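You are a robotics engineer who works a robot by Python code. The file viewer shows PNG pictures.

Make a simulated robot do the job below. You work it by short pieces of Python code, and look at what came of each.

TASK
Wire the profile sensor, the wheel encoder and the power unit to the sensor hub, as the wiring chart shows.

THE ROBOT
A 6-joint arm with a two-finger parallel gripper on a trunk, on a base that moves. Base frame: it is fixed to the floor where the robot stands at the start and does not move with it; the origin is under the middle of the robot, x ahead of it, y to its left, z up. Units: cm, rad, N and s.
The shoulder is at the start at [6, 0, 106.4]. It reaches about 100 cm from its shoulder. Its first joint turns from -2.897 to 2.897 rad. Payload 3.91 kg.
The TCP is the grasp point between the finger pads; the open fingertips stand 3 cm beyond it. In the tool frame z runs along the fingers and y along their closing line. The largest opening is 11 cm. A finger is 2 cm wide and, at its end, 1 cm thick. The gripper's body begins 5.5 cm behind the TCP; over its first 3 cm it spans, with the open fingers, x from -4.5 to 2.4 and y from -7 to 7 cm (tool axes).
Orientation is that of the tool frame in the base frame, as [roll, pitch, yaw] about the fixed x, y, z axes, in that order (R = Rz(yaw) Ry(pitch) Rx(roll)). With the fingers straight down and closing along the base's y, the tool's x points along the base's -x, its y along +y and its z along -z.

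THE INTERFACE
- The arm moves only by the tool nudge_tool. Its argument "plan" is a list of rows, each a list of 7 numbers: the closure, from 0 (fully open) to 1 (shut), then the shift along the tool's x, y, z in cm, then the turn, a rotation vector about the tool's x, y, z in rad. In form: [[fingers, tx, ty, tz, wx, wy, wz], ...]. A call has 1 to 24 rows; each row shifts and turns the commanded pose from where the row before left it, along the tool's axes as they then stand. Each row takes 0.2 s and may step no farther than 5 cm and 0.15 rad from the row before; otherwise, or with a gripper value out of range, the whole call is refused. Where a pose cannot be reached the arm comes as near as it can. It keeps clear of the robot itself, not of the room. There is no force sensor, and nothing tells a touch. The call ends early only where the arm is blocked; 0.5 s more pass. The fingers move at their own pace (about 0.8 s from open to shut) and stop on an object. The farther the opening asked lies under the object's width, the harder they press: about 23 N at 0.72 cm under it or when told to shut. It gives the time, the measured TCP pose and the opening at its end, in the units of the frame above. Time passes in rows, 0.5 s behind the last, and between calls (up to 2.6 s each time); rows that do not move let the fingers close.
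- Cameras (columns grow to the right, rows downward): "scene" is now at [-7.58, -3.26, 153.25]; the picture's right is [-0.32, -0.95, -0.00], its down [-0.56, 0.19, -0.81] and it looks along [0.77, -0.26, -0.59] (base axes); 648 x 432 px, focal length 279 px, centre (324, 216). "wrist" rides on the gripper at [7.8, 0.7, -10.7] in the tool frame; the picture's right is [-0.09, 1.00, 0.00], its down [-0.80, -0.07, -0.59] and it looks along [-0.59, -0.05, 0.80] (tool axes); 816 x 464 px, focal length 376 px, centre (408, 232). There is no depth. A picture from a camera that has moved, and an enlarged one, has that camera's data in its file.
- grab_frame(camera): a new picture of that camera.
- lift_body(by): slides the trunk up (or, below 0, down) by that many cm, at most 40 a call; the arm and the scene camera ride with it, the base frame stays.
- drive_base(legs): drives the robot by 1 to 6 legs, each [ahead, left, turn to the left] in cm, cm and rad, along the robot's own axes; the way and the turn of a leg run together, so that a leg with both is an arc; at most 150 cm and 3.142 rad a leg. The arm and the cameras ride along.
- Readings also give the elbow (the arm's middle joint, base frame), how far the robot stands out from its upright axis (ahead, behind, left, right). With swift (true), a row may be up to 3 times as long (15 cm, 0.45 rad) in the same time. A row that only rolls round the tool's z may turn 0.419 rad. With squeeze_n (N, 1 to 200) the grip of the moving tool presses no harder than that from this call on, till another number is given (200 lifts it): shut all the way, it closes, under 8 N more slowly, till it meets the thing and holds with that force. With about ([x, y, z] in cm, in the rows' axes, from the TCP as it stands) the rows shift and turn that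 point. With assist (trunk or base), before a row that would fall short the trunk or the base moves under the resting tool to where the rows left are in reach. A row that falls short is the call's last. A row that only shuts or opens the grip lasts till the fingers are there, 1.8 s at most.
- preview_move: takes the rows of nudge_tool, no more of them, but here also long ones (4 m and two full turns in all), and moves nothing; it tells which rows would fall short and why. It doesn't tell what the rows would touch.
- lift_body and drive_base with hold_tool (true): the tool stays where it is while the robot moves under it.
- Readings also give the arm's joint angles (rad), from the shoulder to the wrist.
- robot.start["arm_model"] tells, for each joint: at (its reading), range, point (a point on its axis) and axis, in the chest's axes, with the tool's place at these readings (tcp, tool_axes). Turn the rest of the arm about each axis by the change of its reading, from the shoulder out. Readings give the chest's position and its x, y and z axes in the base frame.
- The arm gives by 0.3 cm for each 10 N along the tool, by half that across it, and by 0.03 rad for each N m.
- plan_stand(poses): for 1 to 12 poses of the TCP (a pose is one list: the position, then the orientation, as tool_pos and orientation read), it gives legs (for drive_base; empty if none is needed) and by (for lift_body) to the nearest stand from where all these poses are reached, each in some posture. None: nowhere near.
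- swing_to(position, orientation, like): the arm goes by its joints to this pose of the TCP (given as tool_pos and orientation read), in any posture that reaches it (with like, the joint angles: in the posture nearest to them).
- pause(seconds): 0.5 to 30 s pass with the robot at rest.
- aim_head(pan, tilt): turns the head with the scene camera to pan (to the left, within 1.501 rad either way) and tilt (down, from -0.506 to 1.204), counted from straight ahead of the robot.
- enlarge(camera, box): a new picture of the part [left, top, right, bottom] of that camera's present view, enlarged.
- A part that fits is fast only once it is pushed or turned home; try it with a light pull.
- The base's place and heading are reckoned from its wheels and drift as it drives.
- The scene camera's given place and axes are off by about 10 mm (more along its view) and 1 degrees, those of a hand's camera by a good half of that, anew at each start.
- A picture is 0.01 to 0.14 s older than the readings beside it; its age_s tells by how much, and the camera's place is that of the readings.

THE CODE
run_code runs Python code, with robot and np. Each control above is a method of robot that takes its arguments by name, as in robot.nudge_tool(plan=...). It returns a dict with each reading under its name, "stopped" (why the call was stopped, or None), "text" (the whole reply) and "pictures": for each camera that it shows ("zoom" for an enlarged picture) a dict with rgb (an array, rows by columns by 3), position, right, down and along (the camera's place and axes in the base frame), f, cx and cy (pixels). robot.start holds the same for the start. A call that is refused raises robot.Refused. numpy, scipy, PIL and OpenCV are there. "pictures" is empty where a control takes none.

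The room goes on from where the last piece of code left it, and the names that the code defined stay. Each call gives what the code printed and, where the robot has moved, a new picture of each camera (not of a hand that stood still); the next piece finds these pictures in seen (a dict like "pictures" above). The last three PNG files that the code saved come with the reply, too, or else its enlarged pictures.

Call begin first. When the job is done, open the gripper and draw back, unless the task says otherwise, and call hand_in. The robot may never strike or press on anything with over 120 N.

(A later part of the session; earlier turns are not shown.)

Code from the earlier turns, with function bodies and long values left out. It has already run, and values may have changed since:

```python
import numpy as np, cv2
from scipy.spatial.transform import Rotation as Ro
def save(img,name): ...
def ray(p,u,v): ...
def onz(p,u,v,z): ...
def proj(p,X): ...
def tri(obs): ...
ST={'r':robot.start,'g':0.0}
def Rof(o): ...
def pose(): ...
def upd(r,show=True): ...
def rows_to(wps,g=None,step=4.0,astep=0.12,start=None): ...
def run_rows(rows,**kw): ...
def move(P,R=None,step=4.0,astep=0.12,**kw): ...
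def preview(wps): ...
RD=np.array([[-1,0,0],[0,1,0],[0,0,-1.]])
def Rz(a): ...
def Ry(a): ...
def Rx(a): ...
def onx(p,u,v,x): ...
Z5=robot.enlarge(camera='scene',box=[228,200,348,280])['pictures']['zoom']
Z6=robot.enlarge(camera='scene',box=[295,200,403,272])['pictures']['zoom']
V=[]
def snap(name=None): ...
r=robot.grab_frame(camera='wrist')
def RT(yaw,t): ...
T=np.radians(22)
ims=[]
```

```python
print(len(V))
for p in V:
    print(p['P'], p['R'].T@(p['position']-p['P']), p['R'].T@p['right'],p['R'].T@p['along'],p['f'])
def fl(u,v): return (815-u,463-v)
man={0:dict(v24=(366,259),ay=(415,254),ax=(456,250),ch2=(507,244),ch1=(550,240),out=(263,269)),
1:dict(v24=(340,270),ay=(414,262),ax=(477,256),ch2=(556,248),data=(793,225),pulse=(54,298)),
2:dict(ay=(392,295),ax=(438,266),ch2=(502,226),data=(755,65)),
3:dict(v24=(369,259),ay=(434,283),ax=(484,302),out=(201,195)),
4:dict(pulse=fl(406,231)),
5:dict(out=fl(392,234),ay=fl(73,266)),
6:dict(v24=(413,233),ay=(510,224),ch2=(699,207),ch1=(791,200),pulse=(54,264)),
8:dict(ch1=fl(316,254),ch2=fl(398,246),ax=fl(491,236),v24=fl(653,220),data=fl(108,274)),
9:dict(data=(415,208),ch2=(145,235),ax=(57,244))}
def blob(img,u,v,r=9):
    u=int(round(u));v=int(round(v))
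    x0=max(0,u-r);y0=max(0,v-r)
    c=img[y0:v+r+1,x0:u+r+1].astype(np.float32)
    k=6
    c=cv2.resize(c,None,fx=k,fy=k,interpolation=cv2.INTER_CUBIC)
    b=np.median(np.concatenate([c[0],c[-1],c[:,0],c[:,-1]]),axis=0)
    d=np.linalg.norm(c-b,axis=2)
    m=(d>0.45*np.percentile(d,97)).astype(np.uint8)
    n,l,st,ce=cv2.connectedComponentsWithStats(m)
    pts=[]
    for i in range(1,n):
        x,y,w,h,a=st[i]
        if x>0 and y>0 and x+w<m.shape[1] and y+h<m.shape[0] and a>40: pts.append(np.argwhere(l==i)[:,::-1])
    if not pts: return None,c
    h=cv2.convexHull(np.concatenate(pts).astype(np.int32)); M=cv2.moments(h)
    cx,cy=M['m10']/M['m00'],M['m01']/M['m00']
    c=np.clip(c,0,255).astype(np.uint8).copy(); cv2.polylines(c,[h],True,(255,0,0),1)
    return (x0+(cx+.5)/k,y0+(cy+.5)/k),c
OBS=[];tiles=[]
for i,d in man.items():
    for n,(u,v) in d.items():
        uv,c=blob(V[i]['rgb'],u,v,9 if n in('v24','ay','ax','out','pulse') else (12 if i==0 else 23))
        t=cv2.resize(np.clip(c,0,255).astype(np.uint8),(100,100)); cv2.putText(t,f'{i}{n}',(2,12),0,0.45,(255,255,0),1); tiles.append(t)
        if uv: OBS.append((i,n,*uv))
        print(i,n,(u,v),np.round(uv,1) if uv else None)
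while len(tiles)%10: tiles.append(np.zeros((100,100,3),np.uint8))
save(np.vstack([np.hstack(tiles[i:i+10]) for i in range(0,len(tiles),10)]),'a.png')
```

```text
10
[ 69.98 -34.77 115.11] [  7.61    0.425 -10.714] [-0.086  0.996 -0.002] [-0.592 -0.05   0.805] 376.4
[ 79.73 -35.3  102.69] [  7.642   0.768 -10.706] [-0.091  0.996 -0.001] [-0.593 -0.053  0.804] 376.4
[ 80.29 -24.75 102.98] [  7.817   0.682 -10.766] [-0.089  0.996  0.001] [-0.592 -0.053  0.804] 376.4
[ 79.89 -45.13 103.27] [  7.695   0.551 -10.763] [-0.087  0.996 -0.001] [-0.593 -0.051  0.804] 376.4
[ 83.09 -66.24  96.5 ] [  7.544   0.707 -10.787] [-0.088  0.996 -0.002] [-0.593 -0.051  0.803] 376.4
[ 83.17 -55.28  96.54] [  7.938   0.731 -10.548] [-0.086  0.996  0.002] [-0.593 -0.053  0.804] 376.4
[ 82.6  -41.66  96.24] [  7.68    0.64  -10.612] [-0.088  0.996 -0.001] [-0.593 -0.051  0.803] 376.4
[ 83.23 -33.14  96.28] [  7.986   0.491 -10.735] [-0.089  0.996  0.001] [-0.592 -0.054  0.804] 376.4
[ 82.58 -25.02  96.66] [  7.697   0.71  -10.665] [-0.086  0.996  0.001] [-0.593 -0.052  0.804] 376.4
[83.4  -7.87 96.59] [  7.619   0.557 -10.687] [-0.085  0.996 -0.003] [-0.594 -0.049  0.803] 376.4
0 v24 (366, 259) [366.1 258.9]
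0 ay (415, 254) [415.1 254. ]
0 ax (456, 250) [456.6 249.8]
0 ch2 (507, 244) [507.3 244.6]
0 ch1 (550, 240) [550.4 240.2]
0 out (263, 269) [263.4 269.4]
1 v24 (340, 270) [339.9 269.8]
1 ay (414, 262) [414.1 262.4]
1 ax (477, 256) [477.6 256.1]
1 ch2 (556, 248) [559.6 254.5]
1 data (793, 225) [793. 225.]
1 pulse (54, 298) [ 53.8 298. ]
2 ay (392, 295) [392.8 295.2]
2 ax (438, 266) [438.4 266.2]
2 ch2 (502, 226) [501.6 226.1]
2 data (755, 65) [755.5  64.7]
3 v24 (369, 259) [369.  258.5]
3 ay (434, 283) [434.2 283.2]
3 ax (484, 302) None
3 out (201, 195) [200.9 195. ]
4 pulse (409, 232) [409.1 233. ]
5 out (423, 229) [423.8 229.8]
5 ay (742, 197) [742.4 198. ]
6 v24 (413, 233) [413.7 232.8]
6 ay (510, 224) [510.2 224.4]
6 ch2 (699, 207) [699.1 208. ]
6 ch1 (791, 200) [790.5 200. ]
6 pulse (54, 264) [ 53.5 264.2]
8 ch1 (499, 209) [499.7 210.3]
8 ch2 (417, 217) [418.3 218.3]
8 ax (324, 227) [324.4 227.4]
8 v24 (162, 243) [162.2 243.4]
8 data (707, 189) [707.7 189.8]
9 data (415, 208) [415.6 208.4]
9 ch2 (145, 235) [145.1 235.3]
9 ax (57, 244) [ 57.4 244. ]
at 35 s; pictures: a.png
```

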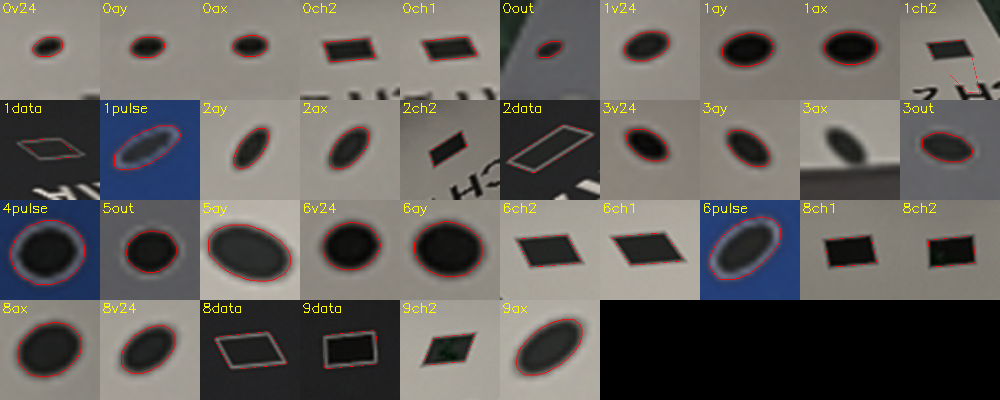

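```python
from scipy.optimize import least_squares
OBS=[o for o in OBS if not(o[0]==1 and o[1]=='ch2')]
def camR(p):
    M=np.column_stack([p['right'],p['down'],p['along']]); u,s,vt=np.linalg.svd(M); return u@vt
CT=np.mean([p['R'].T@(p['position']-p['P']) for p in V],axis=0)
CR=Ro.from_matrix([p['R'].T@camR(p) for p in V]).mean().as_matrix()
print(CT,CR)
names=sorted(set(o[1] for o in OBS))
X0={n:tri([(V[i],u,v) for i,m,u,v in OBS if m==n])[0] for n in names}
def fit(mode,k1=False):
    def res(x):
        dt=x[:3];dR=Ro.from_rotvec(x[3:6]).as_matrix();X=dict(zip(names,x[8:].reshape(-1,3)));r=[]
        for i,n,u,v in OBS:
            p=V[i]
            if mode=='cam': c=p['position'];Rc=camR(p)
            else: c=p['P']+p['R']@CT;Rc=p['R']@CR
            c=c+Rc@dt;Rc=Rc@dR
            q=Rc.T@(X[n]-c); xn=q[:2]/q[2]
            xn=xn*(1+x[6]*(xn@xn))*(1+x[7])
            r+=list(p['f']*xn+[p['cx']-u,p['cy']-v])
        return np.r_[np.array(r)/0.5,dt/0.5,x[3:6]/0.012,x[6]/(0.1 if k1 else 1e-6),x[7]/(0.02 if k1 else 1e-6)]
    s=least_squares(res,np.r_[np.zeros(8),np.concatenate([X0[n] for n in names])])
    e=s.fun[:2*len(OBS)]*0.5
    sd=np.sqrt(np.diag(np.linalg.inv(s.jac.T@s.jac)))
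    print(mode,'rms',np.sqrt(np.mean(e**2)),'x',np.round(s.x[:8],4).tolist(),'sd',np.round(sd[:8],4).tolist())
    for n,X in zip(names,s.x[8:].reshape(-1,3)): print('  ',n,X)
    return s,e
s,e=fit('tool');s,e=fit('cam',True);s,e=fit('cam')
print(np.round(e.reshape(-1,2),1).tolist())
```

```text
[  7.723   0.626 -10.698] [[-0.087 -0.801 -0.593]
 [ 0.996 -0.071 -0.052]
 [-0.    -0.595  0.804]]
tool rms 0.5214531472885018 x [-0.1857, -0.1356, 0.4991, -0.0082, 0.004, -0.0007, -0.0, -0.0] sd [0.0451, 0.0798, 0.0438, 0.0014, 0.0009, 0.0006, 0.0, 0.0]
   ax [ 91.713 -31.01   90.606]
   ay [ 92.043 -36.013  90.592]
   ch1 [ 91.211 -20.012  90.629]
   ch2 [ 91.464 -24.993  90.617]
   data [90.765 -7.978 90.564]
   out [ 92.631 -54.989  90.81 ]
   pulse [ 93.167 -66.873  90.657]
   v24 [ 92.233 -42.032  90.575]
cam rms 0.6936835296740409 x [-0.0868, -0.0371, 0.8832, -0.0052, 0.0066, 0.0017, -0.0014, -0.0128] sd [0.0454, 0.0881, 0.0949, 0.0016, 0.0009, 0.0006, 0.0024, 0.0038]
   ax [ 91.889 -30.799  90.559]
   ay [ 92.059 -35.821  90.544]
   ch1 [ 91.361 -19.795  90.616]
   ch2 [ 91.63  -24.791  90.594]
   data [90.848 -7.814 90.679]
   out [ 92.688 -54.841  90.612]
   pulse [ 93.265 -66.606  90.669]
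   v24 [ 92.371 -41.842  90.501]
cam rms 0.7290314553556716 x [-0.0898, -0.1466, 0.5912, -0.0074, 0.007, 0.0016, -0.0, -0.0] sd [0.0452, 0.0801, 0.0438, 0.0014, 0.0009, 0.0006, 0.0, 0.0]
   ax [ 91.906 -30.798  90.481]
   ay [ 92.054 -35.808  90.481]
   ch1 [ 91.341 -19.799  90.563]
   ch2 [ 91.623 -24.783  90.534]
   data [90.854 -7.79  90.596]
   out [ 92.742 -54.829  90.497]
   pulse [ 93.31  -66.594  90.57 ]
   v24 [ 92.374 -41.828  90.435]
[[0.8, -0.2], [0.8, -0.4], [0.8, -0.1], [0.9, -0.0], [0.8, -0.3], [0.4, -0.9], [-0.7, 0.3], [-0.6, -0.2], [-0.4, 0.2], [0.4, -1.0], [-1.0, 1.7], [-0.4, -0.2], [0.1, 0.2], [-0.0, 0.3], [-0.3, 0.4], [-0.3, 0.7], [-0.0, 0.2], [0.2, 0.1], [0.2, -2.1], [-0.4, 0.5], [-0.3, 1.6], [0.4, -1.0], [0.5, -1.2], [-0.2, -0.6], [-0.2, -1.0], [0.5, 0.6], [-0.2, 1.1], [-0.0, 1.3], [-0.0, 0.9], [-0.3, 0.3], [-0.3, 1.8], [0.6, -1.2], [-0.1, -1.0], [-0.1, -1.2]]
at 35 s; pictures: none, as the robot has not moved
```

```python
s,e=fit('tool')
CT2=CT+CR@s.x[:3]; CR2=CR@Ro.from_rotvec(s.x[3:6]).as_matrix()
SOCK=dict(zip(names,s.x[8:].reshape(-1,3)))
print(CT2,CR2)
def cal(p,P=None,R=None):
    q=dict(p)
    if P is not None: q['P']=P;q['R']=R
    Rc=q['R']@CR2
    q['position']=q['P']+q['R']@CT2;q['right'],q['down'],q['along']=Rc.T
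    return q
def wshot(box=None,name=None):
    P,R=pose()
    p=(robot.grab_frame(camera='wrist')['pictures']['wrist'] if box is None else robot.enlarge(camera='wrist',box=[int(b) for b in box])['pictures']['zoom'])
    q=cal(p,P,R); q['raw']={k:v for k,v in p.items() if k!='rgb'}
    if name: save(q['rgb'],name)
    return q
def rest(t=0.5,show=True): return upd(robot.pause(seconds=t),show)
def wzoom(X,k=4,name=None):
    P,R=pose(); u,v=proj(cal(V[0],P,R),X)
    w,h=816/k,464/k
    l=int(np.clip(round(u-w/2),0,816-w));t=int(np.clip(round(v-h/2),0,464-h))
    return wshot([l,t,l+round(w),t+round(h)],name)
run_rows(rows_to([([78,-10,102],RT(0,T)),([70,-14,97],RT(np.pi/2,0))]))
rest()
A1=wshot(name='a.png')
A1z=wzoom([70,-13,87.3],3,'b.png')
print({k:v for k,v in A1z.items() if k!='rgb'})
```

```text
tool rms 0.5214531472885018 x [-0.1857, -0.1356, 0.4991, -0.0082, 0.004, -0.0007, -0.0, -0.0] sd [0.0451, 0.0798, 0.0438, 0.0014, 0.0009, 0.0006, 0.0, 0.0]
   ax [ 91.713 -31.01   90.606]
   ay [ 92.043 -36.013  90.592]
   ch1 [ 91.211 -20.012  90.629]
   ch2 [ 91.464 -24.993  90.617]
   data [90.765 -7.978 90.564]
   out [ 92.631 -54.989  90.81 ]
   pulse [ 93.167 -66.873  90.657]
   v24 [ 92.233 -42.032  90.575]
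[  7.552   0.425 -10.216] [[-0.085 -0.796 -0.6  ]
 [ 0.996 -0.07  -0.048]
 [-0.003 -0.602  0.799]]
t 38.9 pos [69.98, -14.21, 96.91] ori [3.141, 0.002, -1.563] w 10.99 q [-0.501, 0.778, 0.0, 1.346, 0.002, 1.016, -1.059] stopped None
t 39.4 pos [69.98, -14.06, 96.84] ori [-3.141, 0.003, -1.565] w 10.99 q [-0.503, 0.777, 0.0, 1.347, 0.002, 1.014, -1.058] stopped None
{'position': array([ 69.593, -21.645, 107.033]), 'right': array([-0.997,  0.079,  0.003]), 'down': array([0.065, 0.794, 0.604]), 'along': array([ 0.045,  0.602, -0.797]), 'f': 1126.9, 'cx': 396.0, 'cy': 502.9, 'age_s': 0.05, 'P': array([ 69.98, -14.06,  96.84]), 'R': array([[ 0.006, -1.   ,  0.001],
       [-1.   , -0.006,  0.003],
       [-0.003, -0.001, -1.   ]]), 'raw': {'position': array([ 69.33, -21.96, 107.4 ]), 'right': array([-0.997,  0.084, -0.   ]), 'down': array([0.067, 0.798, 0.599]), 'along': array([ 0.05 ,  0.596, -0.801]), 'f': 1126.9, 'cx': 396.0, 'cy': 502.9, 'age_s': 0.05}}
at 39 s; pictures: scene, wrist, a.png, b.png
```

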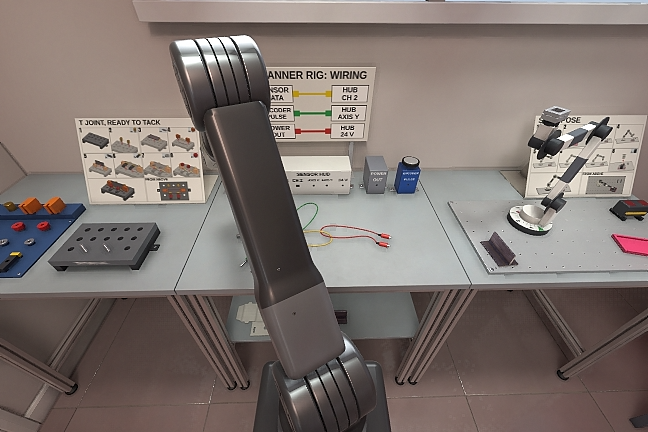

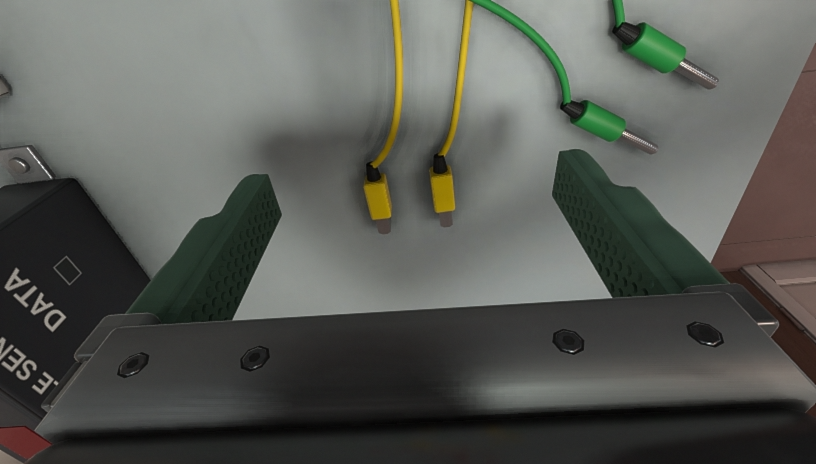

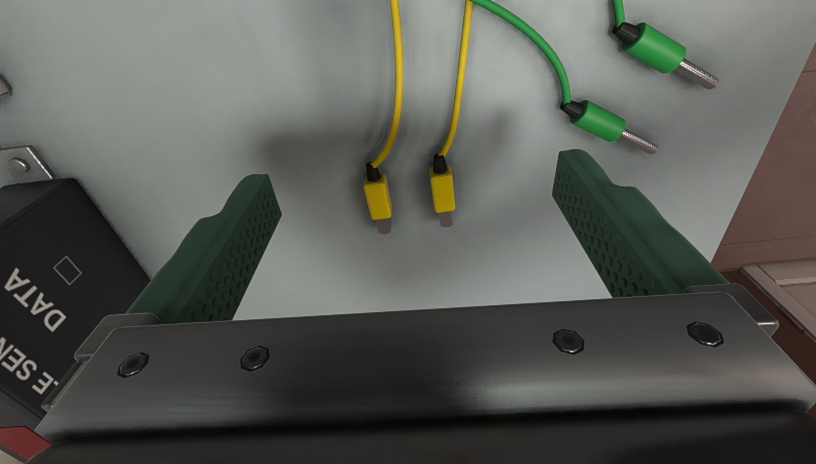

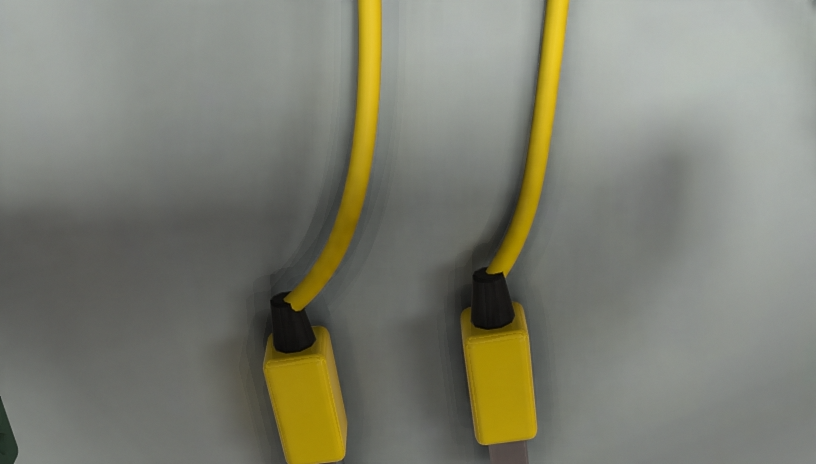

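```python
A1z=wzoom([69.5,-9.5,87.3],5,'a.png')
move([66,-10,97],RT(0,T)); rest()
A2=wshot()
A2z=wzoom([69.5,-10,87.3],4,'b.png')
save(A2z['rgb'][::-1,::-1],'b.png')
```

```text
t 42.6 pos [65.8, -9.92, 96.95] ori [-3.141, 0.388, -3.138] w 10.99 q [-0.686, 0.667, 0.0, 1.714, -0.52, 0.517, 1.126] stopped None
t 43.1 pos [65.78, -9.93, 96.97] ori [-3.141, 0.388, -3.138] w 10.99 q [-0.688, 0.667, 0.0, 1.712, -0.518, 0.518, 1.126] stopped None
at 43 s; pictures: scene, wrist, a.png, b.png
```

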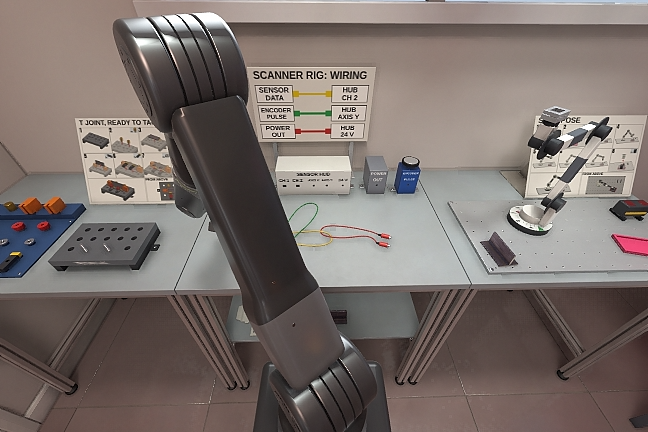

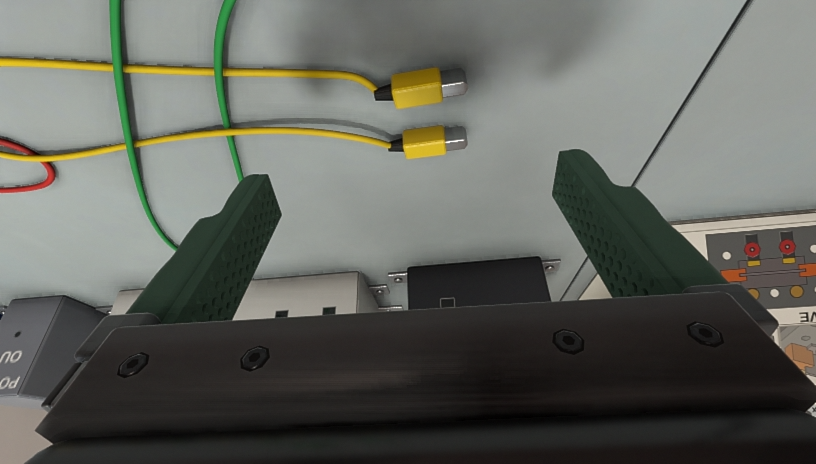

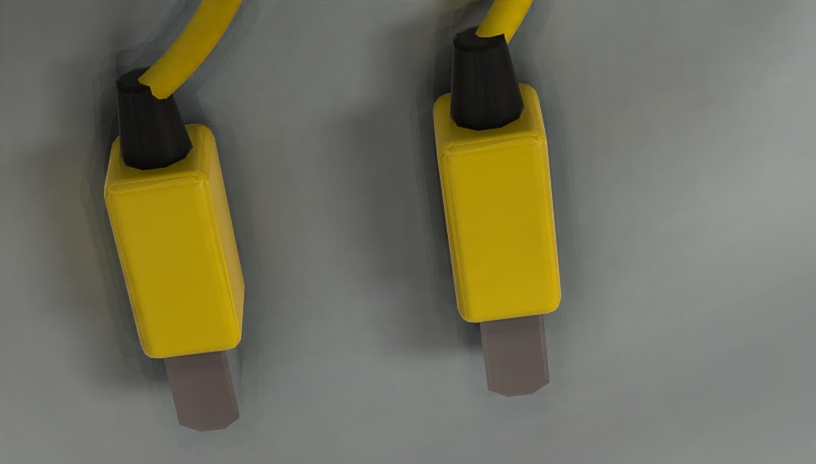

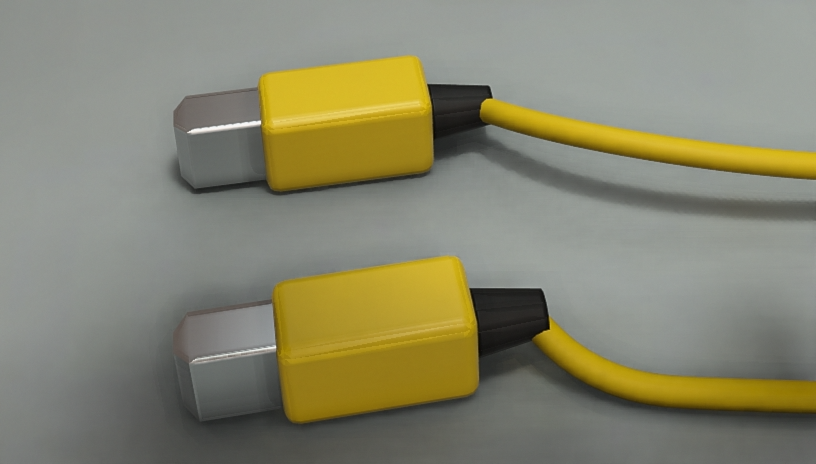

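```python
def F(u,v): return (816-u,464-v)
a,e1=tri([(A1z,549,380),(A2z,*F(190,363))]);b,e2=tri([(A1z,488,388),(A2z,*F(188,313))])
print(a,e1,b,e2,np.linalg.norm(a-b))
print('bottom near',onx(A2z,*F(199,420),a[0]))
print('body top', [onz(A1z,u,v,a[2]+0.25) for u,v in[(441,152),(548,140),(460,320),(562,310)]])
print('body side',[onx(A2z,*F(u,v),a[0]-0.25) for u,v in[(280,358),(476,326),(290,424),(478,395)]])
a,e1=tri([(A1z,239,417),(A2z,*F(186,133))]);b,e2=tri([(A1z,179,424),(A2z,*F(186,97))])
print(a,e1,b,e2,np.linalg.norm(a-b))
print('bottom near',onx(A2z,*F(194,188),a[0]))
# socket size
zz=cal(V[8]); 
p=dict(zz); k=6
def un(u,v): u,v=F(u,v); return 340+u/6,195+v/6
for uv in [(275,287),(414,274),(417,359),(282,372),(282,294),(407,281),(410,353),(287,365)]:
    print(onx(zz,*un(*uv),91.46))
```

```text
[67.763 -7.065 87.206] [0.0, 0.0] [68.558 -6.995 87.197] [0.01, 0.01] 0.7988061490687793
bottom near [67.763 -7.06  86.053]
body top [array([ 69.035, -10.683,  87.456]), array([ 67.774, -10.742,  87.456]), array([68.897, -8.27 , 87.456]), array([67.617, -8.318, 87.456])]
body side [array([67.513, -8.241, 87.47 ]), array([ 67.513, -10.73 ,  87.76 ]), array([67.513, -8.267, 86.153]), array([ 67.513, -10.739,  86.409])]
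[71.859 -6.798 87.227] [0.0, 0.0] [72.661 -6.747 87.216] [0.0, 0.0] 0.8043690908512938
bottom near [71.859 -6.79  86.065]
[ 91.46  -24.305  91.076]
[ 91.46  -25.737  91.108]
[ 91.46  -25.729  90.06 ]
[ 91.46  -24.306  90.026]
[ 91.46  -24.371  90.986]
[ 91.46  -25.662  91.03 ]
[ 91.46  -25.658  90.142]
[ 91.46  -24.364  90.109]
at 43 s; pictures: none, as the robot has not moved
```

```python
move([58,-15,97],RT(0.9,0)); rest()
B1=wshot()
B1z=wzoom([59.5,-15,86.7],3,'a.png')
move([59,-18,96],RT(2.5,0)); rest()
B2=wshot()
B2z=wzoom([59.5,-15,86.7],3,'b.png')
```

```text
t 45.2 pos [58.11, -15.1, 97.07] ori [3.14, 0.001, -2.242] w 10.99 q [-0.616, 0.586, 0.0, 1.7, 0.003, 0.853, -0.267] stopped None
t 45.7 pos [58.13, -15.08, 97.06] ori [3.14, 0.001, -2.246] w 10.99 q [-0.616, 0.586, 0.0, 1.7, 0.003, 0.853, -0.264] stopped None
t 48.8 pos [59.1, -17.98, 96.01] ori [3.131, -0.001, -0.644] w 10.99 q [-0.553, 0.602, 0.0, 1.717, -0.007, 0.829, -1.923] stopped None
t 49.3 pos [59.11, -17.97, 96.01] ori [3.13, -0.003, -0.647] w 10.99 q [-0.553, 0.602, 0.0, 1.717, -0.007, 0.829, -1.92] stopped None
at 49 s; pictures: scene, wrist, a.png, b.png
```

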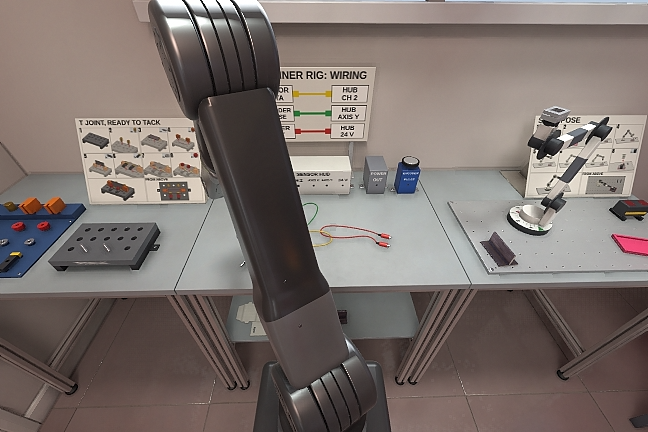

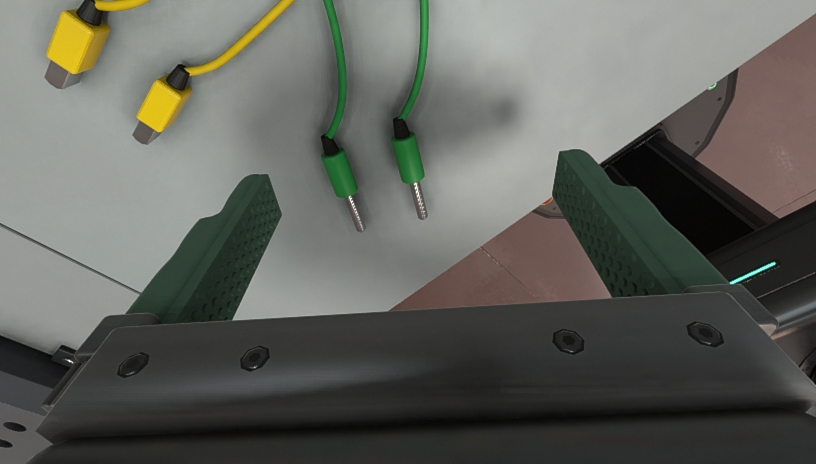

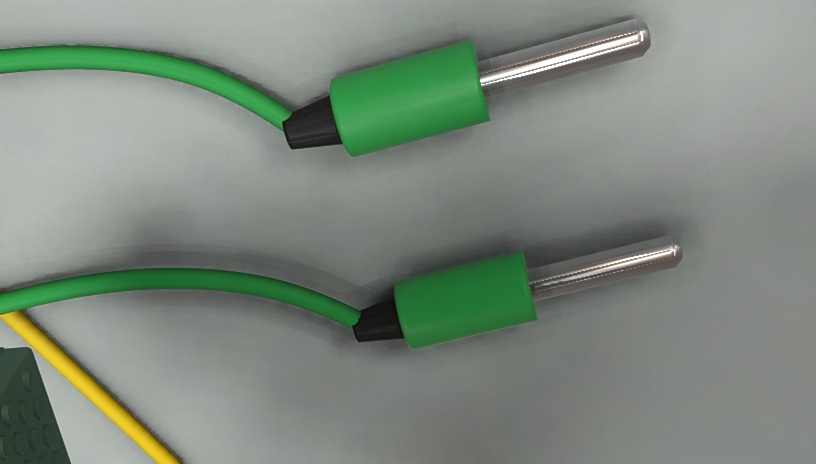

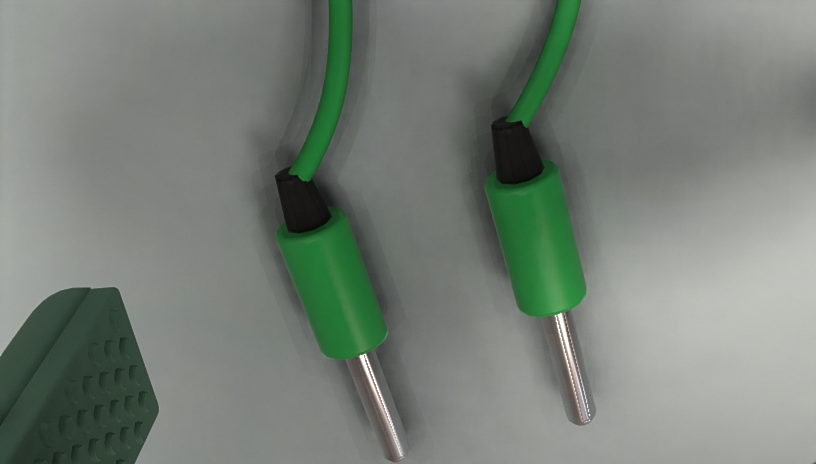

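```python
def onplane(p,u,v,X,n):
    o,d=ray(p,u,v); n=np.array(n,float); return o+d*((np.array(X)-o)@n)/(d@n)
def plug2(o1,o2):
    a,e1=tri(o1);b,e2=tri(o2);d=(a-b)/np.linalg.norm(a-b)
    print('tip',a,e1,'tail',b,e2,'len',np.linalg.norm(a-b),'yaw',np.arctan2(d[1],d[0]),'pitch',np.arcsin(d[2]));return a,b,d
a,b,d=plug2([(B1z,649,34),(B2z,583,420)],[(B1z,289,134),(B2z,511,122)])
G2=(a,b,d)
n=np.cross(d,np.cross(d,B1z['along']))
pp=[onplane(B1z,u,v,a,n) for u,v in[(472,41),(489,121),(332,80),(353,155),(600,28),(609,63)]]
print([round((a-x)@d,2) for x in pp],np.linalg.norm(pp[0]-pp[1]),np.linalg.norm(pp[4]-pp[5]))
G1=plug2([(B1z,681,250),(B2z,397,458)],[(B1z,357,327),(B2z,292,175)])
# fingers in the tool frame
TF=cal(V[0],np.zeros(3),np.eye(3))
for nm,uv,y in [('L tip near',(268,174),-5.5),('L tip far',(281,215),-5.5),('R tip near',(560,151),5.5),('R tip far',(553,190),5.5),('L root far',(232,320),-5.5),('R root far',(612,297),5.5),('L root near',(178,322),-5.5),('R root near',(668,294),5.5)]:
    print(nm,onplane(TF,*uv,[0,y,0],[0,1,0]))
def plen(p,pts,z):
    X=np.array([onz(p,u,v,z) for u,v in pts]); return np.sum(np.linalg.norm(np.diff(X,axis=0),axis=1)),X
print('green',plen(Z5,[(143,282),(180,271),(215,250),(250,220),(288,172),(320,118),(350,72),(385,38),(420,19),(450,17),(472,27),(480,50),(470,82),(440,120),(385,175),(328,232),(290,270),(255,295),(225,307),(200,310)],86.7)[0])
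print('yellow',plen(Z5,[(133,150),(160,163),(200,169),(290,176),(380,175),(440,168),(490,169),(530,180),(552,198),(553,220),(530,237),(480,247),(420,246),(330,234),(250,223),(180,217),(145,211),(124,198)],86.7)[0])
print('red',plen(Z6,[(494,204),(440,187),(380,172),(300,160),(220,154),(180,158),(156,172),(150,195),(165,210),(215,222),(280,226),(350,220),(410,215),(445,220),(470,238),(484,254)],86.7)[0])
```

```text
tip [ 53.973 -14.628  86.634] [0.01, 0.01] tail [ 59.744 -17.833  86.699] [0.03, 0.03] len 6.601422197226043 yaw 2.6347815256218126 pitch -0.009804518787718706
[np.float64(3.01), np.float64(3.01), np.float64(5.61), np.float64(5.52), np.float64(0.79), np.float64(0.77)] 1.4467283626185405 0.6306848421078791
tip [ 55.948 -11.035  86.661] [0.02, 0.02] tail [ 61.686 -14.253  86.676] [0.01, 0.01] len 6.579425823055978 yaw 2.6304605574801614 pitch -0.0022659509337379638
L tip near [ 1.083 -5.5    2.743]
L tip far [-0.765 -5.5    2.635]
R tip near [1.191 5.5   2.529]
R tip far [-0.481  5.5    2.564]
L root far [-0.784 -5.5   -2.848]
R root far [-0.73   5.5   -2.885]
L root near [ 1.059 -5.5   -4.439]
R root near [ 1.18   5.5   -4.586]
green 64.42998370105589
yellow 57.04828780217872
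red 41.92900679592461
at 49 s; pictures: none, as the robot has not moved
```

```python
def grip(g,n=1,**kw):
    ST['g']=g
    return upd(robot.nudge_tool(plan=[[float(g),0,0,0,0,0,0]]*n,**kw))
def gw(w): return 1-w/11.0
Fa=wshot([520,120,724,236],'a.png')
grip(gw(3.0)); rest()
Fb=wshot([315,125,519,241],'b.png')
grip(1.0); rest()
Fc=wshot([315,125,519,241],'c.png')
```

```text
t 50.2 pos [59.07, -17.97, 96.01] ori [3.139, -0.003, -0.639] w 3.03 q [-0.553, 0.6, 0.0, 1.723, -0.003, 0.822, -1.93] stopped None
t 50.7 pos [59.06, -17.97, 96.01] ori [3.139, -0.003, -0.639] w 3.03 q [-0.553, 0.6, 0.0, 1.723, -0.003, 0.822, -1.93] stopped None
t 51.7 pos [59.11, -18.03, 95.94] ori [3.137, -0.003, -0.639] w 0.0 q [-0.552, 0.602, 0.0, 1.723, -0.003, 0.82, -1.93] stopped None
t 52.2 pos [59.11, -18.03, 95.94] ori [3.137, -0.003, -0.639] w 0.0 q [-0.552, 0.6, 0.0, 1.723, -0.003, 0.82, -1.93] stopped None
at 52 s; pictures: scene, wrist, a.png, b.png, c.png
```

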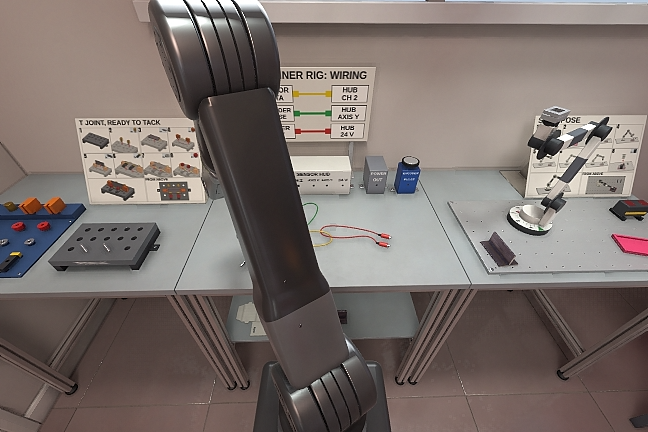

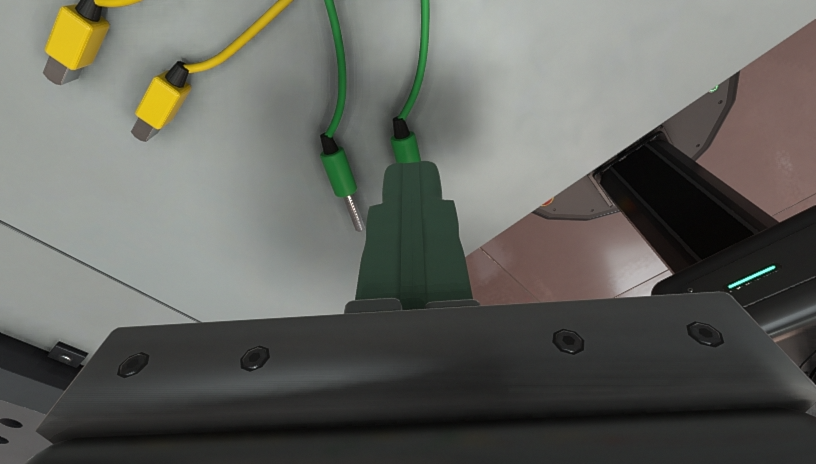

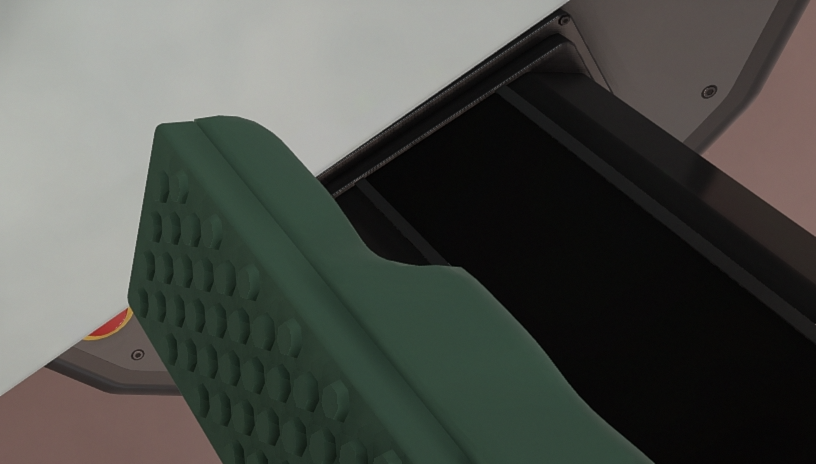

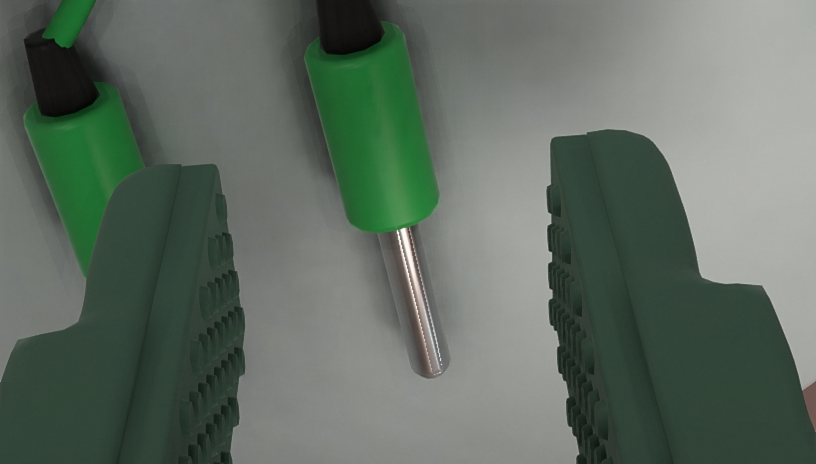

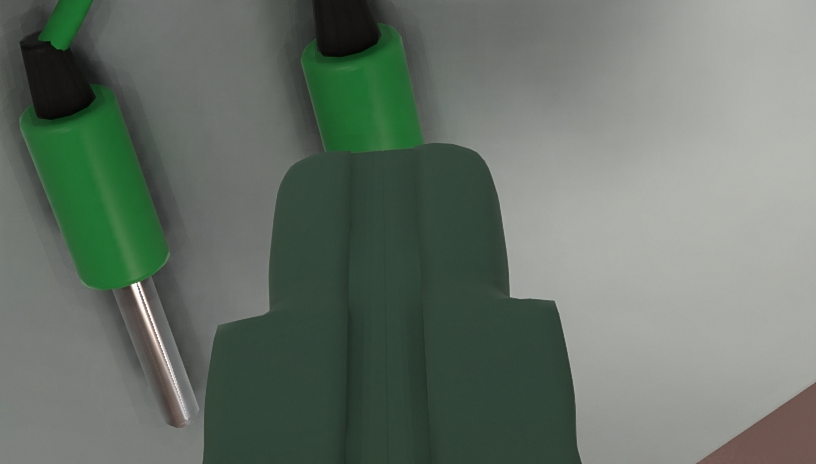

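```python
def tf(p,dy=0):
    q=cal(p,np.zeros(3),np.eye(3)); q['position']=q['position']+[0,dy,0]; return q
print(tri([(tf(Fa,-5.495),195,121),(tf(Fb,-1.515),587,133),(tf(Fc),421,146)]))
print(tri([(tf(Fa,-5.495),195,121),(tf(Fc),421,146)]))
print(tri([(tf(Fa,-5.495),462,268),(tf(Fb,-1.515),762,287),(tf(Fc),554,301)]))
print(tri([(tf(Fb,1.515),181,165),(tf(Fc),351,152)]))
print(tri([(tf(Fb,1.515),18,340),(tf(Fc),218,325)]))
print(onplane(tf(Fa,-5.495),128,300,[0,0,0],[0,1,0]),onplane(tf(Fa,-5.495),156,125,[0,0,0],[0,1,0]))
```

```text
(array([1.112, 0.404, 2.716]), [0.01, 0.03, 0.02])
(array([1.121, 0.385, 2.691]), [0.01, 0.01])
(array([ 1.202,  1.372, -0.291]), [0.02, 0.05, 0.03])
(array([ 1.537, -0.232,  1.868]), [0.0, 0.0])
(array([ 1.522, -1.209, -0.777]), [0.0, 0.0])
[-0.713  0.     2.568] [1.145 0.    2.606]
at 52 s; pictures: none, as the robot has not moved
```

```python
ZT=85.92
ST['C']=pose()
def err():
    P,R=pose();C,CRr=ST['C']; return P-C, Ro.from_matrix(R@CRr.T).as_rotvec()
def go(wps,step=3.0,astep=0.1,settle=0.5,show=True,**kw):
    wps=[(np.array(P,float),R) for P,R in wps]
    rows=rows_to(wps,step=step,astep=astep,start=ST['C'])
    Rl=ST['C'][1]
    for P,R in wps:
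        if R is not None: Rl=R
    for i in range(0,len(rows),24):
        r=robot.nudge_tool(plan=rows[i:i+24],**kw); upd(r,False)
        if r['stopped']:
            print('STOPPED',r['text']); ST['C']=pose(); return r
    ST['C']=(wps[-1][0],Rl)
    if settle: r=rest(settle,False)
    if show:
        e,er=err(); print('pos',r['tool_pos'],'w',r['grip_width'],'err',e,np.round(er,3),'q',r['joint angles'])
    return r
def recenter(f=1.0):
    C,R=ST['C']; e,er=err()
    ST['C']=(C+f*e,Ro.from_rotvec(f*er).as_matrix()@R); return go([(C,R)])
GP=np.array([0.2,0,2.1])
def hd(a): return np.array([np.cos(a),np.sin(a),0])
grip(gw(3.4))
tip,tail,d=G2
gc=tip-4.3*d; Rg=RT(2.635-np.pi,0)
Pg=gc-Rg@np.array([0.2,0,0]); Pg[2]=ZT+0.15+2.7
print(Pg)
go([([59,-17,96],RT(1.0,0)),(Pg+[0,0,5],Rg)])
p=wshot()
def mark(p,pts,name='a.png',flip=True):
    im=p['rgb'].copy()
    for X in pts:
        u,v=proj(p,X); cv2.drawMarker(im,(int(round(u-.5)),int(round(v-.5))),(255,0,255),cv2.MARKER_CROSS,12,1)
    save(im[::-1,::-1] if flip else im,name)
p=wzoom(gc,3); mark(p,[tip,tail,gc],flip=False)
```

```text
t 53.0 pos [59.04, -18.01, 95.93] ori [3.137, -0.003, -0.639] w 3.37 q [-0.55, 0.602, 0.0, 1.719, -0.003, 0.824, -1.932] stopped None
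[ 57.907 -16.813  88.77 ]
pos [57.88, -16.76, 93.82] w 3.37 err [-0.027  0.053  0.05 ] [-0.    -0.003 -0.004] q [-0.593, 0.635, 0.0, 1.754, -0.002, 0.75, 1.122]
at 61 s; pictures: scene, wrist, a.png
```

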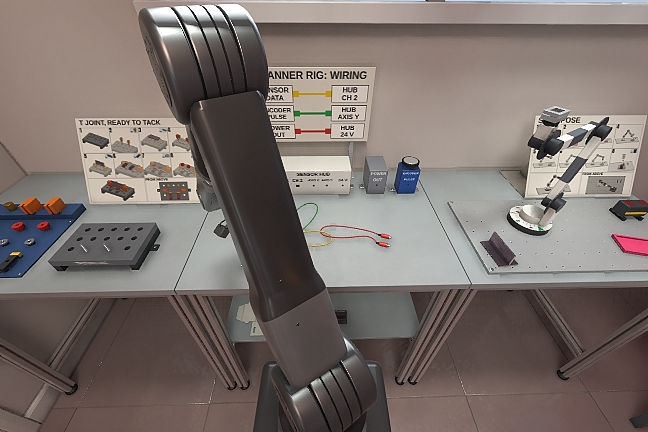

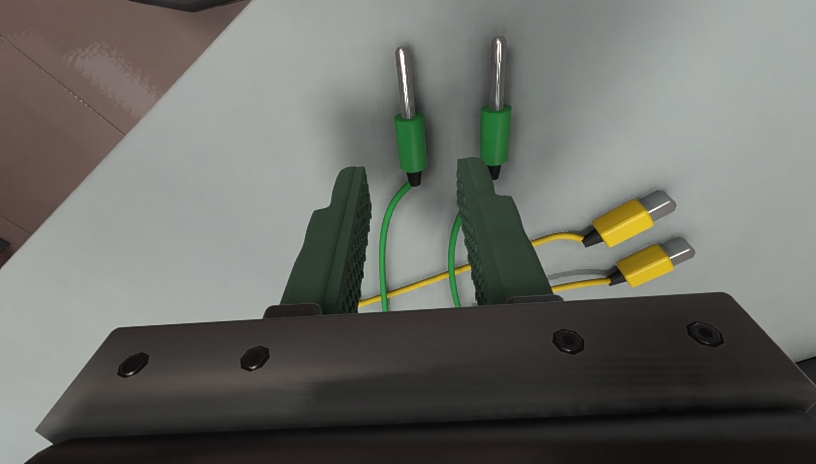

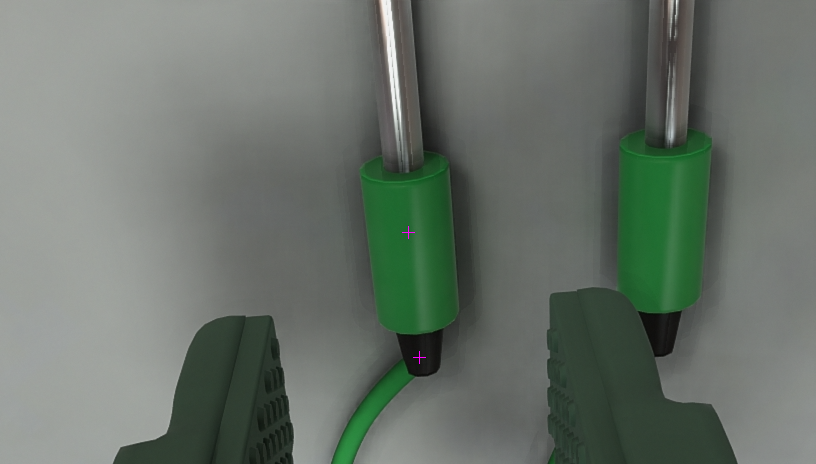

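```python
go([(Pg+[0,0,0.1],Rg)],step=1.5)
wshot([280,100,552,255],'a.png')
grip(1.0); rest()
go([(Pg+[0,0,4],Rg)],step=1.5)
wshot([280,100,552,255],'b.png')
```

```text
pos [57.91, -16.94, 88.98] w 3.38 err [ 0.003 -0.127  0.11 ] [ 0.001 -0.002 -0.004] q [-0.588, 0.738, 0.0, 1.773, 0.0, 0.628, 1.117]
t 63.3 pos [57.91, -16.98, 89.02] ori [3.137, -0.001, 2.63] w 2.47 q [-0.585, 0.737, 0.0, 1.773, 0.007, 0.628, 1.11] stopped stopped in row 1: the arm was blocked; the commanded pose is now the measured one
t 64.0 pos [57.93, -16.98, 88.99] ori [3.137, -0.001, 2.631] w 2.45 q [-0.586, 0.738, 0.0, 1.773, 0.003, 0.627, 1.112] stopped None
pos [57.92, -16.76, 92.87] w 0.01 err [0.013 0.053 0.1  ] [ 0.003 -0.    -0.004] q [-0.588, 0.656, 0.0, 1.756, 0.003, 0.728, 1.115]
at 65 s; pictures: scene, wrist, a.png, b.png
```

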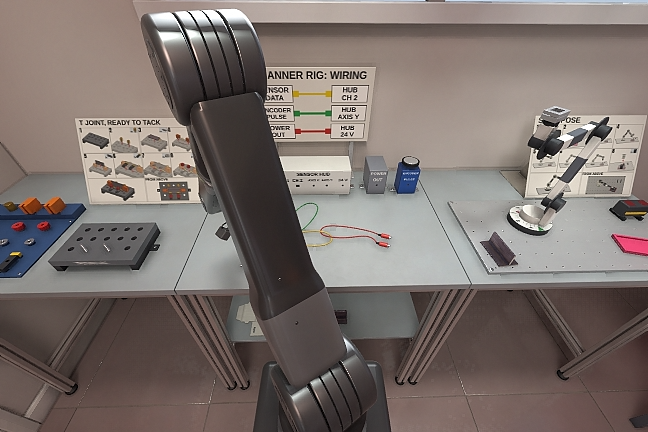

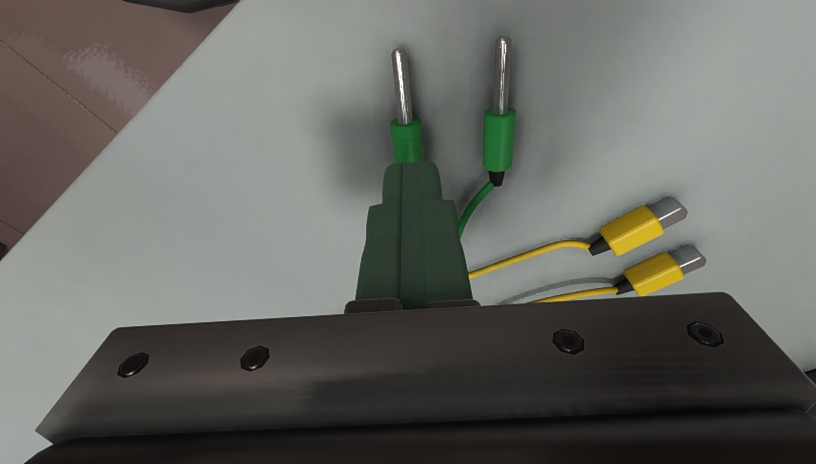

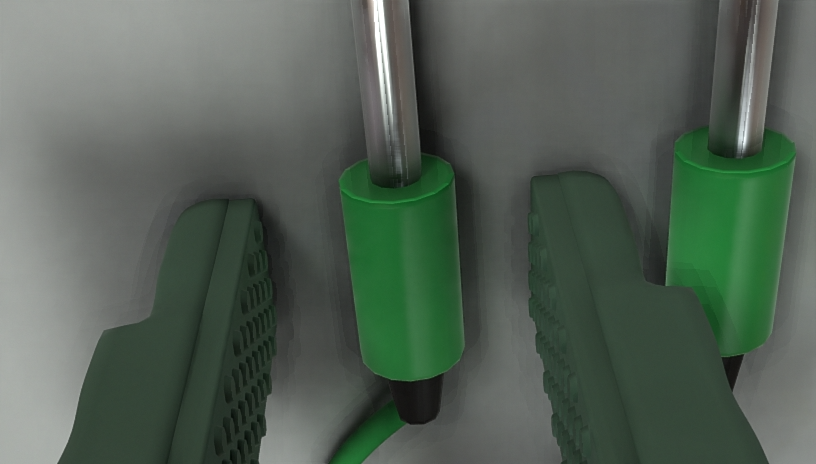

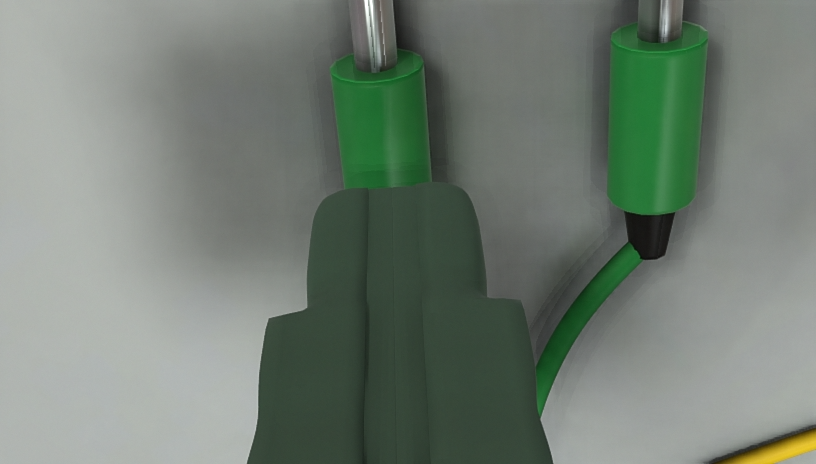

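```python
go([([56,-24,93],Rg),([56,-24,90],Rg)],step=2)
for z in np.arange(89.7,88.45,-0.15):
    r=go([([56,-24,z],Rg)],settle=0,show=False)
    print(round(z,2),r['tool_pos'],r['orientation'],r['stopped'])
    if r['stopped'] or r['tool_pos'][2]-z>0.35: break
wshot([280,100,552,255],'a.png')
go([([56,-24,92],Rg)])
```

```text
pos [55.76, -24.11, 90.18] w 0.01 err [-0.24 -0.11  0.18] [ 0.003 -0.    -0.004] q [-0.457, 0.656, 0.0, 1.906, 0.003, 0.578, 0.983]
89.7 [55.92, -24.11, 89.75] [3.139, -0.001, 2.631] None
89.55 [55.91, -24.08, 89.59] [3.139, -0.001, 2.631] None
89.4 [56.03, -24.03, 89.48] [3.139, -0.001, 2.631] None
89.25 [55.89, -24.01, 89.3] [3.139, -0.001, 2.631] None
89.1 [55.8, -24.05, 89.23] [3.139, -0.001, 2.631] None
88.95 [56.0, -24.11, 89.02] [3.139, -0.001, 2.631] None
88.8 [56.01, -24.12, 89.01] [3.139, -0.001, 2.631] None
88.65 [56.0, -24.13, 89.01] [3.137, 0.001, 2.631] None
pos [55.89, -24.32, 92.25] w 0.01 err [-0.11 -0.32  0.25] [ 0.003 -0.    -0.004] q [-0.454, 0.602, 0.0, 1.895, 0.003, 0.641, 0.979]
at 73 s; pictures: scene, wrist, a.png
```

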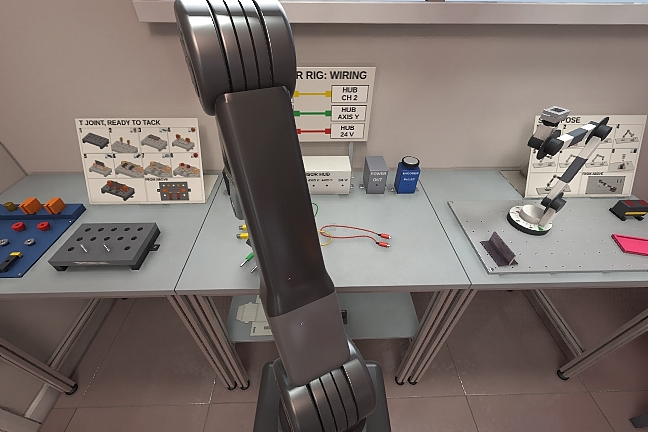

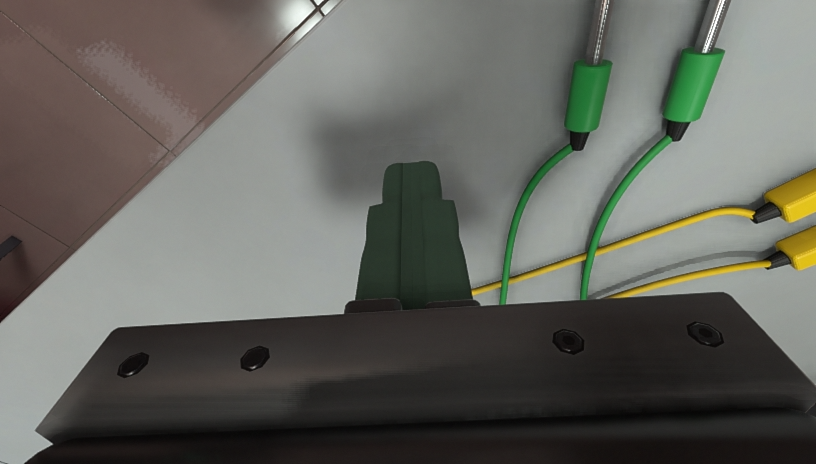

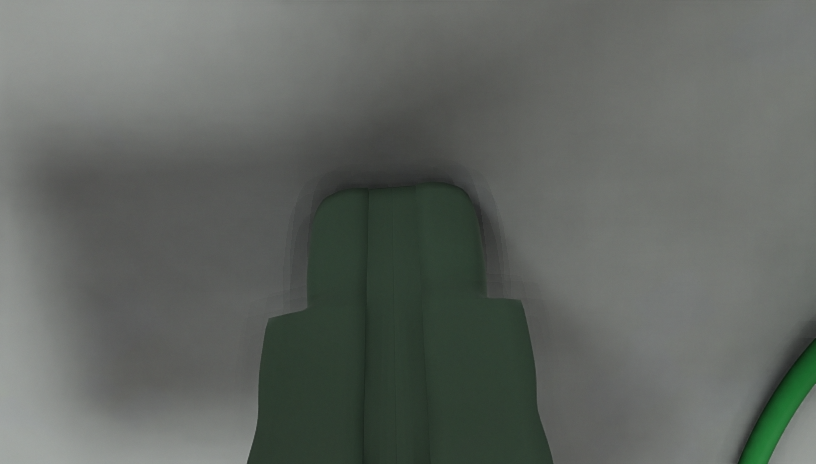

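```python
ZT=86.0
C,R_=ST['C']; ST['C']=(C+np.array([-0.06,-0.08,0.1]),Ro.from_rotvec([0.002,0,-0.004]).as_matrix()@R_)
grip(gw(3.4))
Pg[2]=89.2
go([(Pg+[0,0,3.5],Rg)])
go([(Pg,Rg)],step=1.0)
wshot([280,100,552,255],'a.png')
r=grip(1.0); rest()
wshot([280,100,552,255],'b.png')
if not r['stopped']:
    go([(Pg+[0,0,4],Rg)],step=1.5)
```

```text
t 73.7 pos [55.94, -24.31, 92.25] ori [3.139, -0.001, 2.631] w 3.4 q [-0.454, 0.604, 0.0, 1.894, 0.003, 0.642, 0.979] stopped None
pos [57.72, -17.1, 92.9] w 3.4 err [-0.187 -0.287  0.2  ] [-0.003  0.     0.004] q [-0.586, 0.653, 0.0, 1.761, -0.002, 0.728, 1.108]
pos [57.8, -16.69, 89.4] w 3.4 err [-0.107  0.123  0.2  ] [-0.003  0.     0.004] q [-0.592, 0.733, 0.0, 1.77, -0.002, 0.642, 1.114]
t 77.8 pos [57.83, -16.8, 89.41] ori [-3.139, 0.001, 2.639] w 1.29 q [-0.592, 0.731, 0.0, 1.77, -0.002, 0.644, 1.114] stopped None
t 78.3 pos [57.83, -16.8, 89.4] ori [-3.139, 0.001, 2.639] w 1.29 q [-0.592, 0.731, 0.0, 1.77, -0.002, 0.644, 1.114] stopped None
pos [57.85, -16.68, 93.38] w 1.29 err [-0.057  0.133  0.18 ] [-0.003  0.     0.004] q [-0.592, 0.646, 0.0, 1.754, -0.002, 0.745, 1.112]
at 80 s; pictures: scene, wrist, a.png, b.png
```

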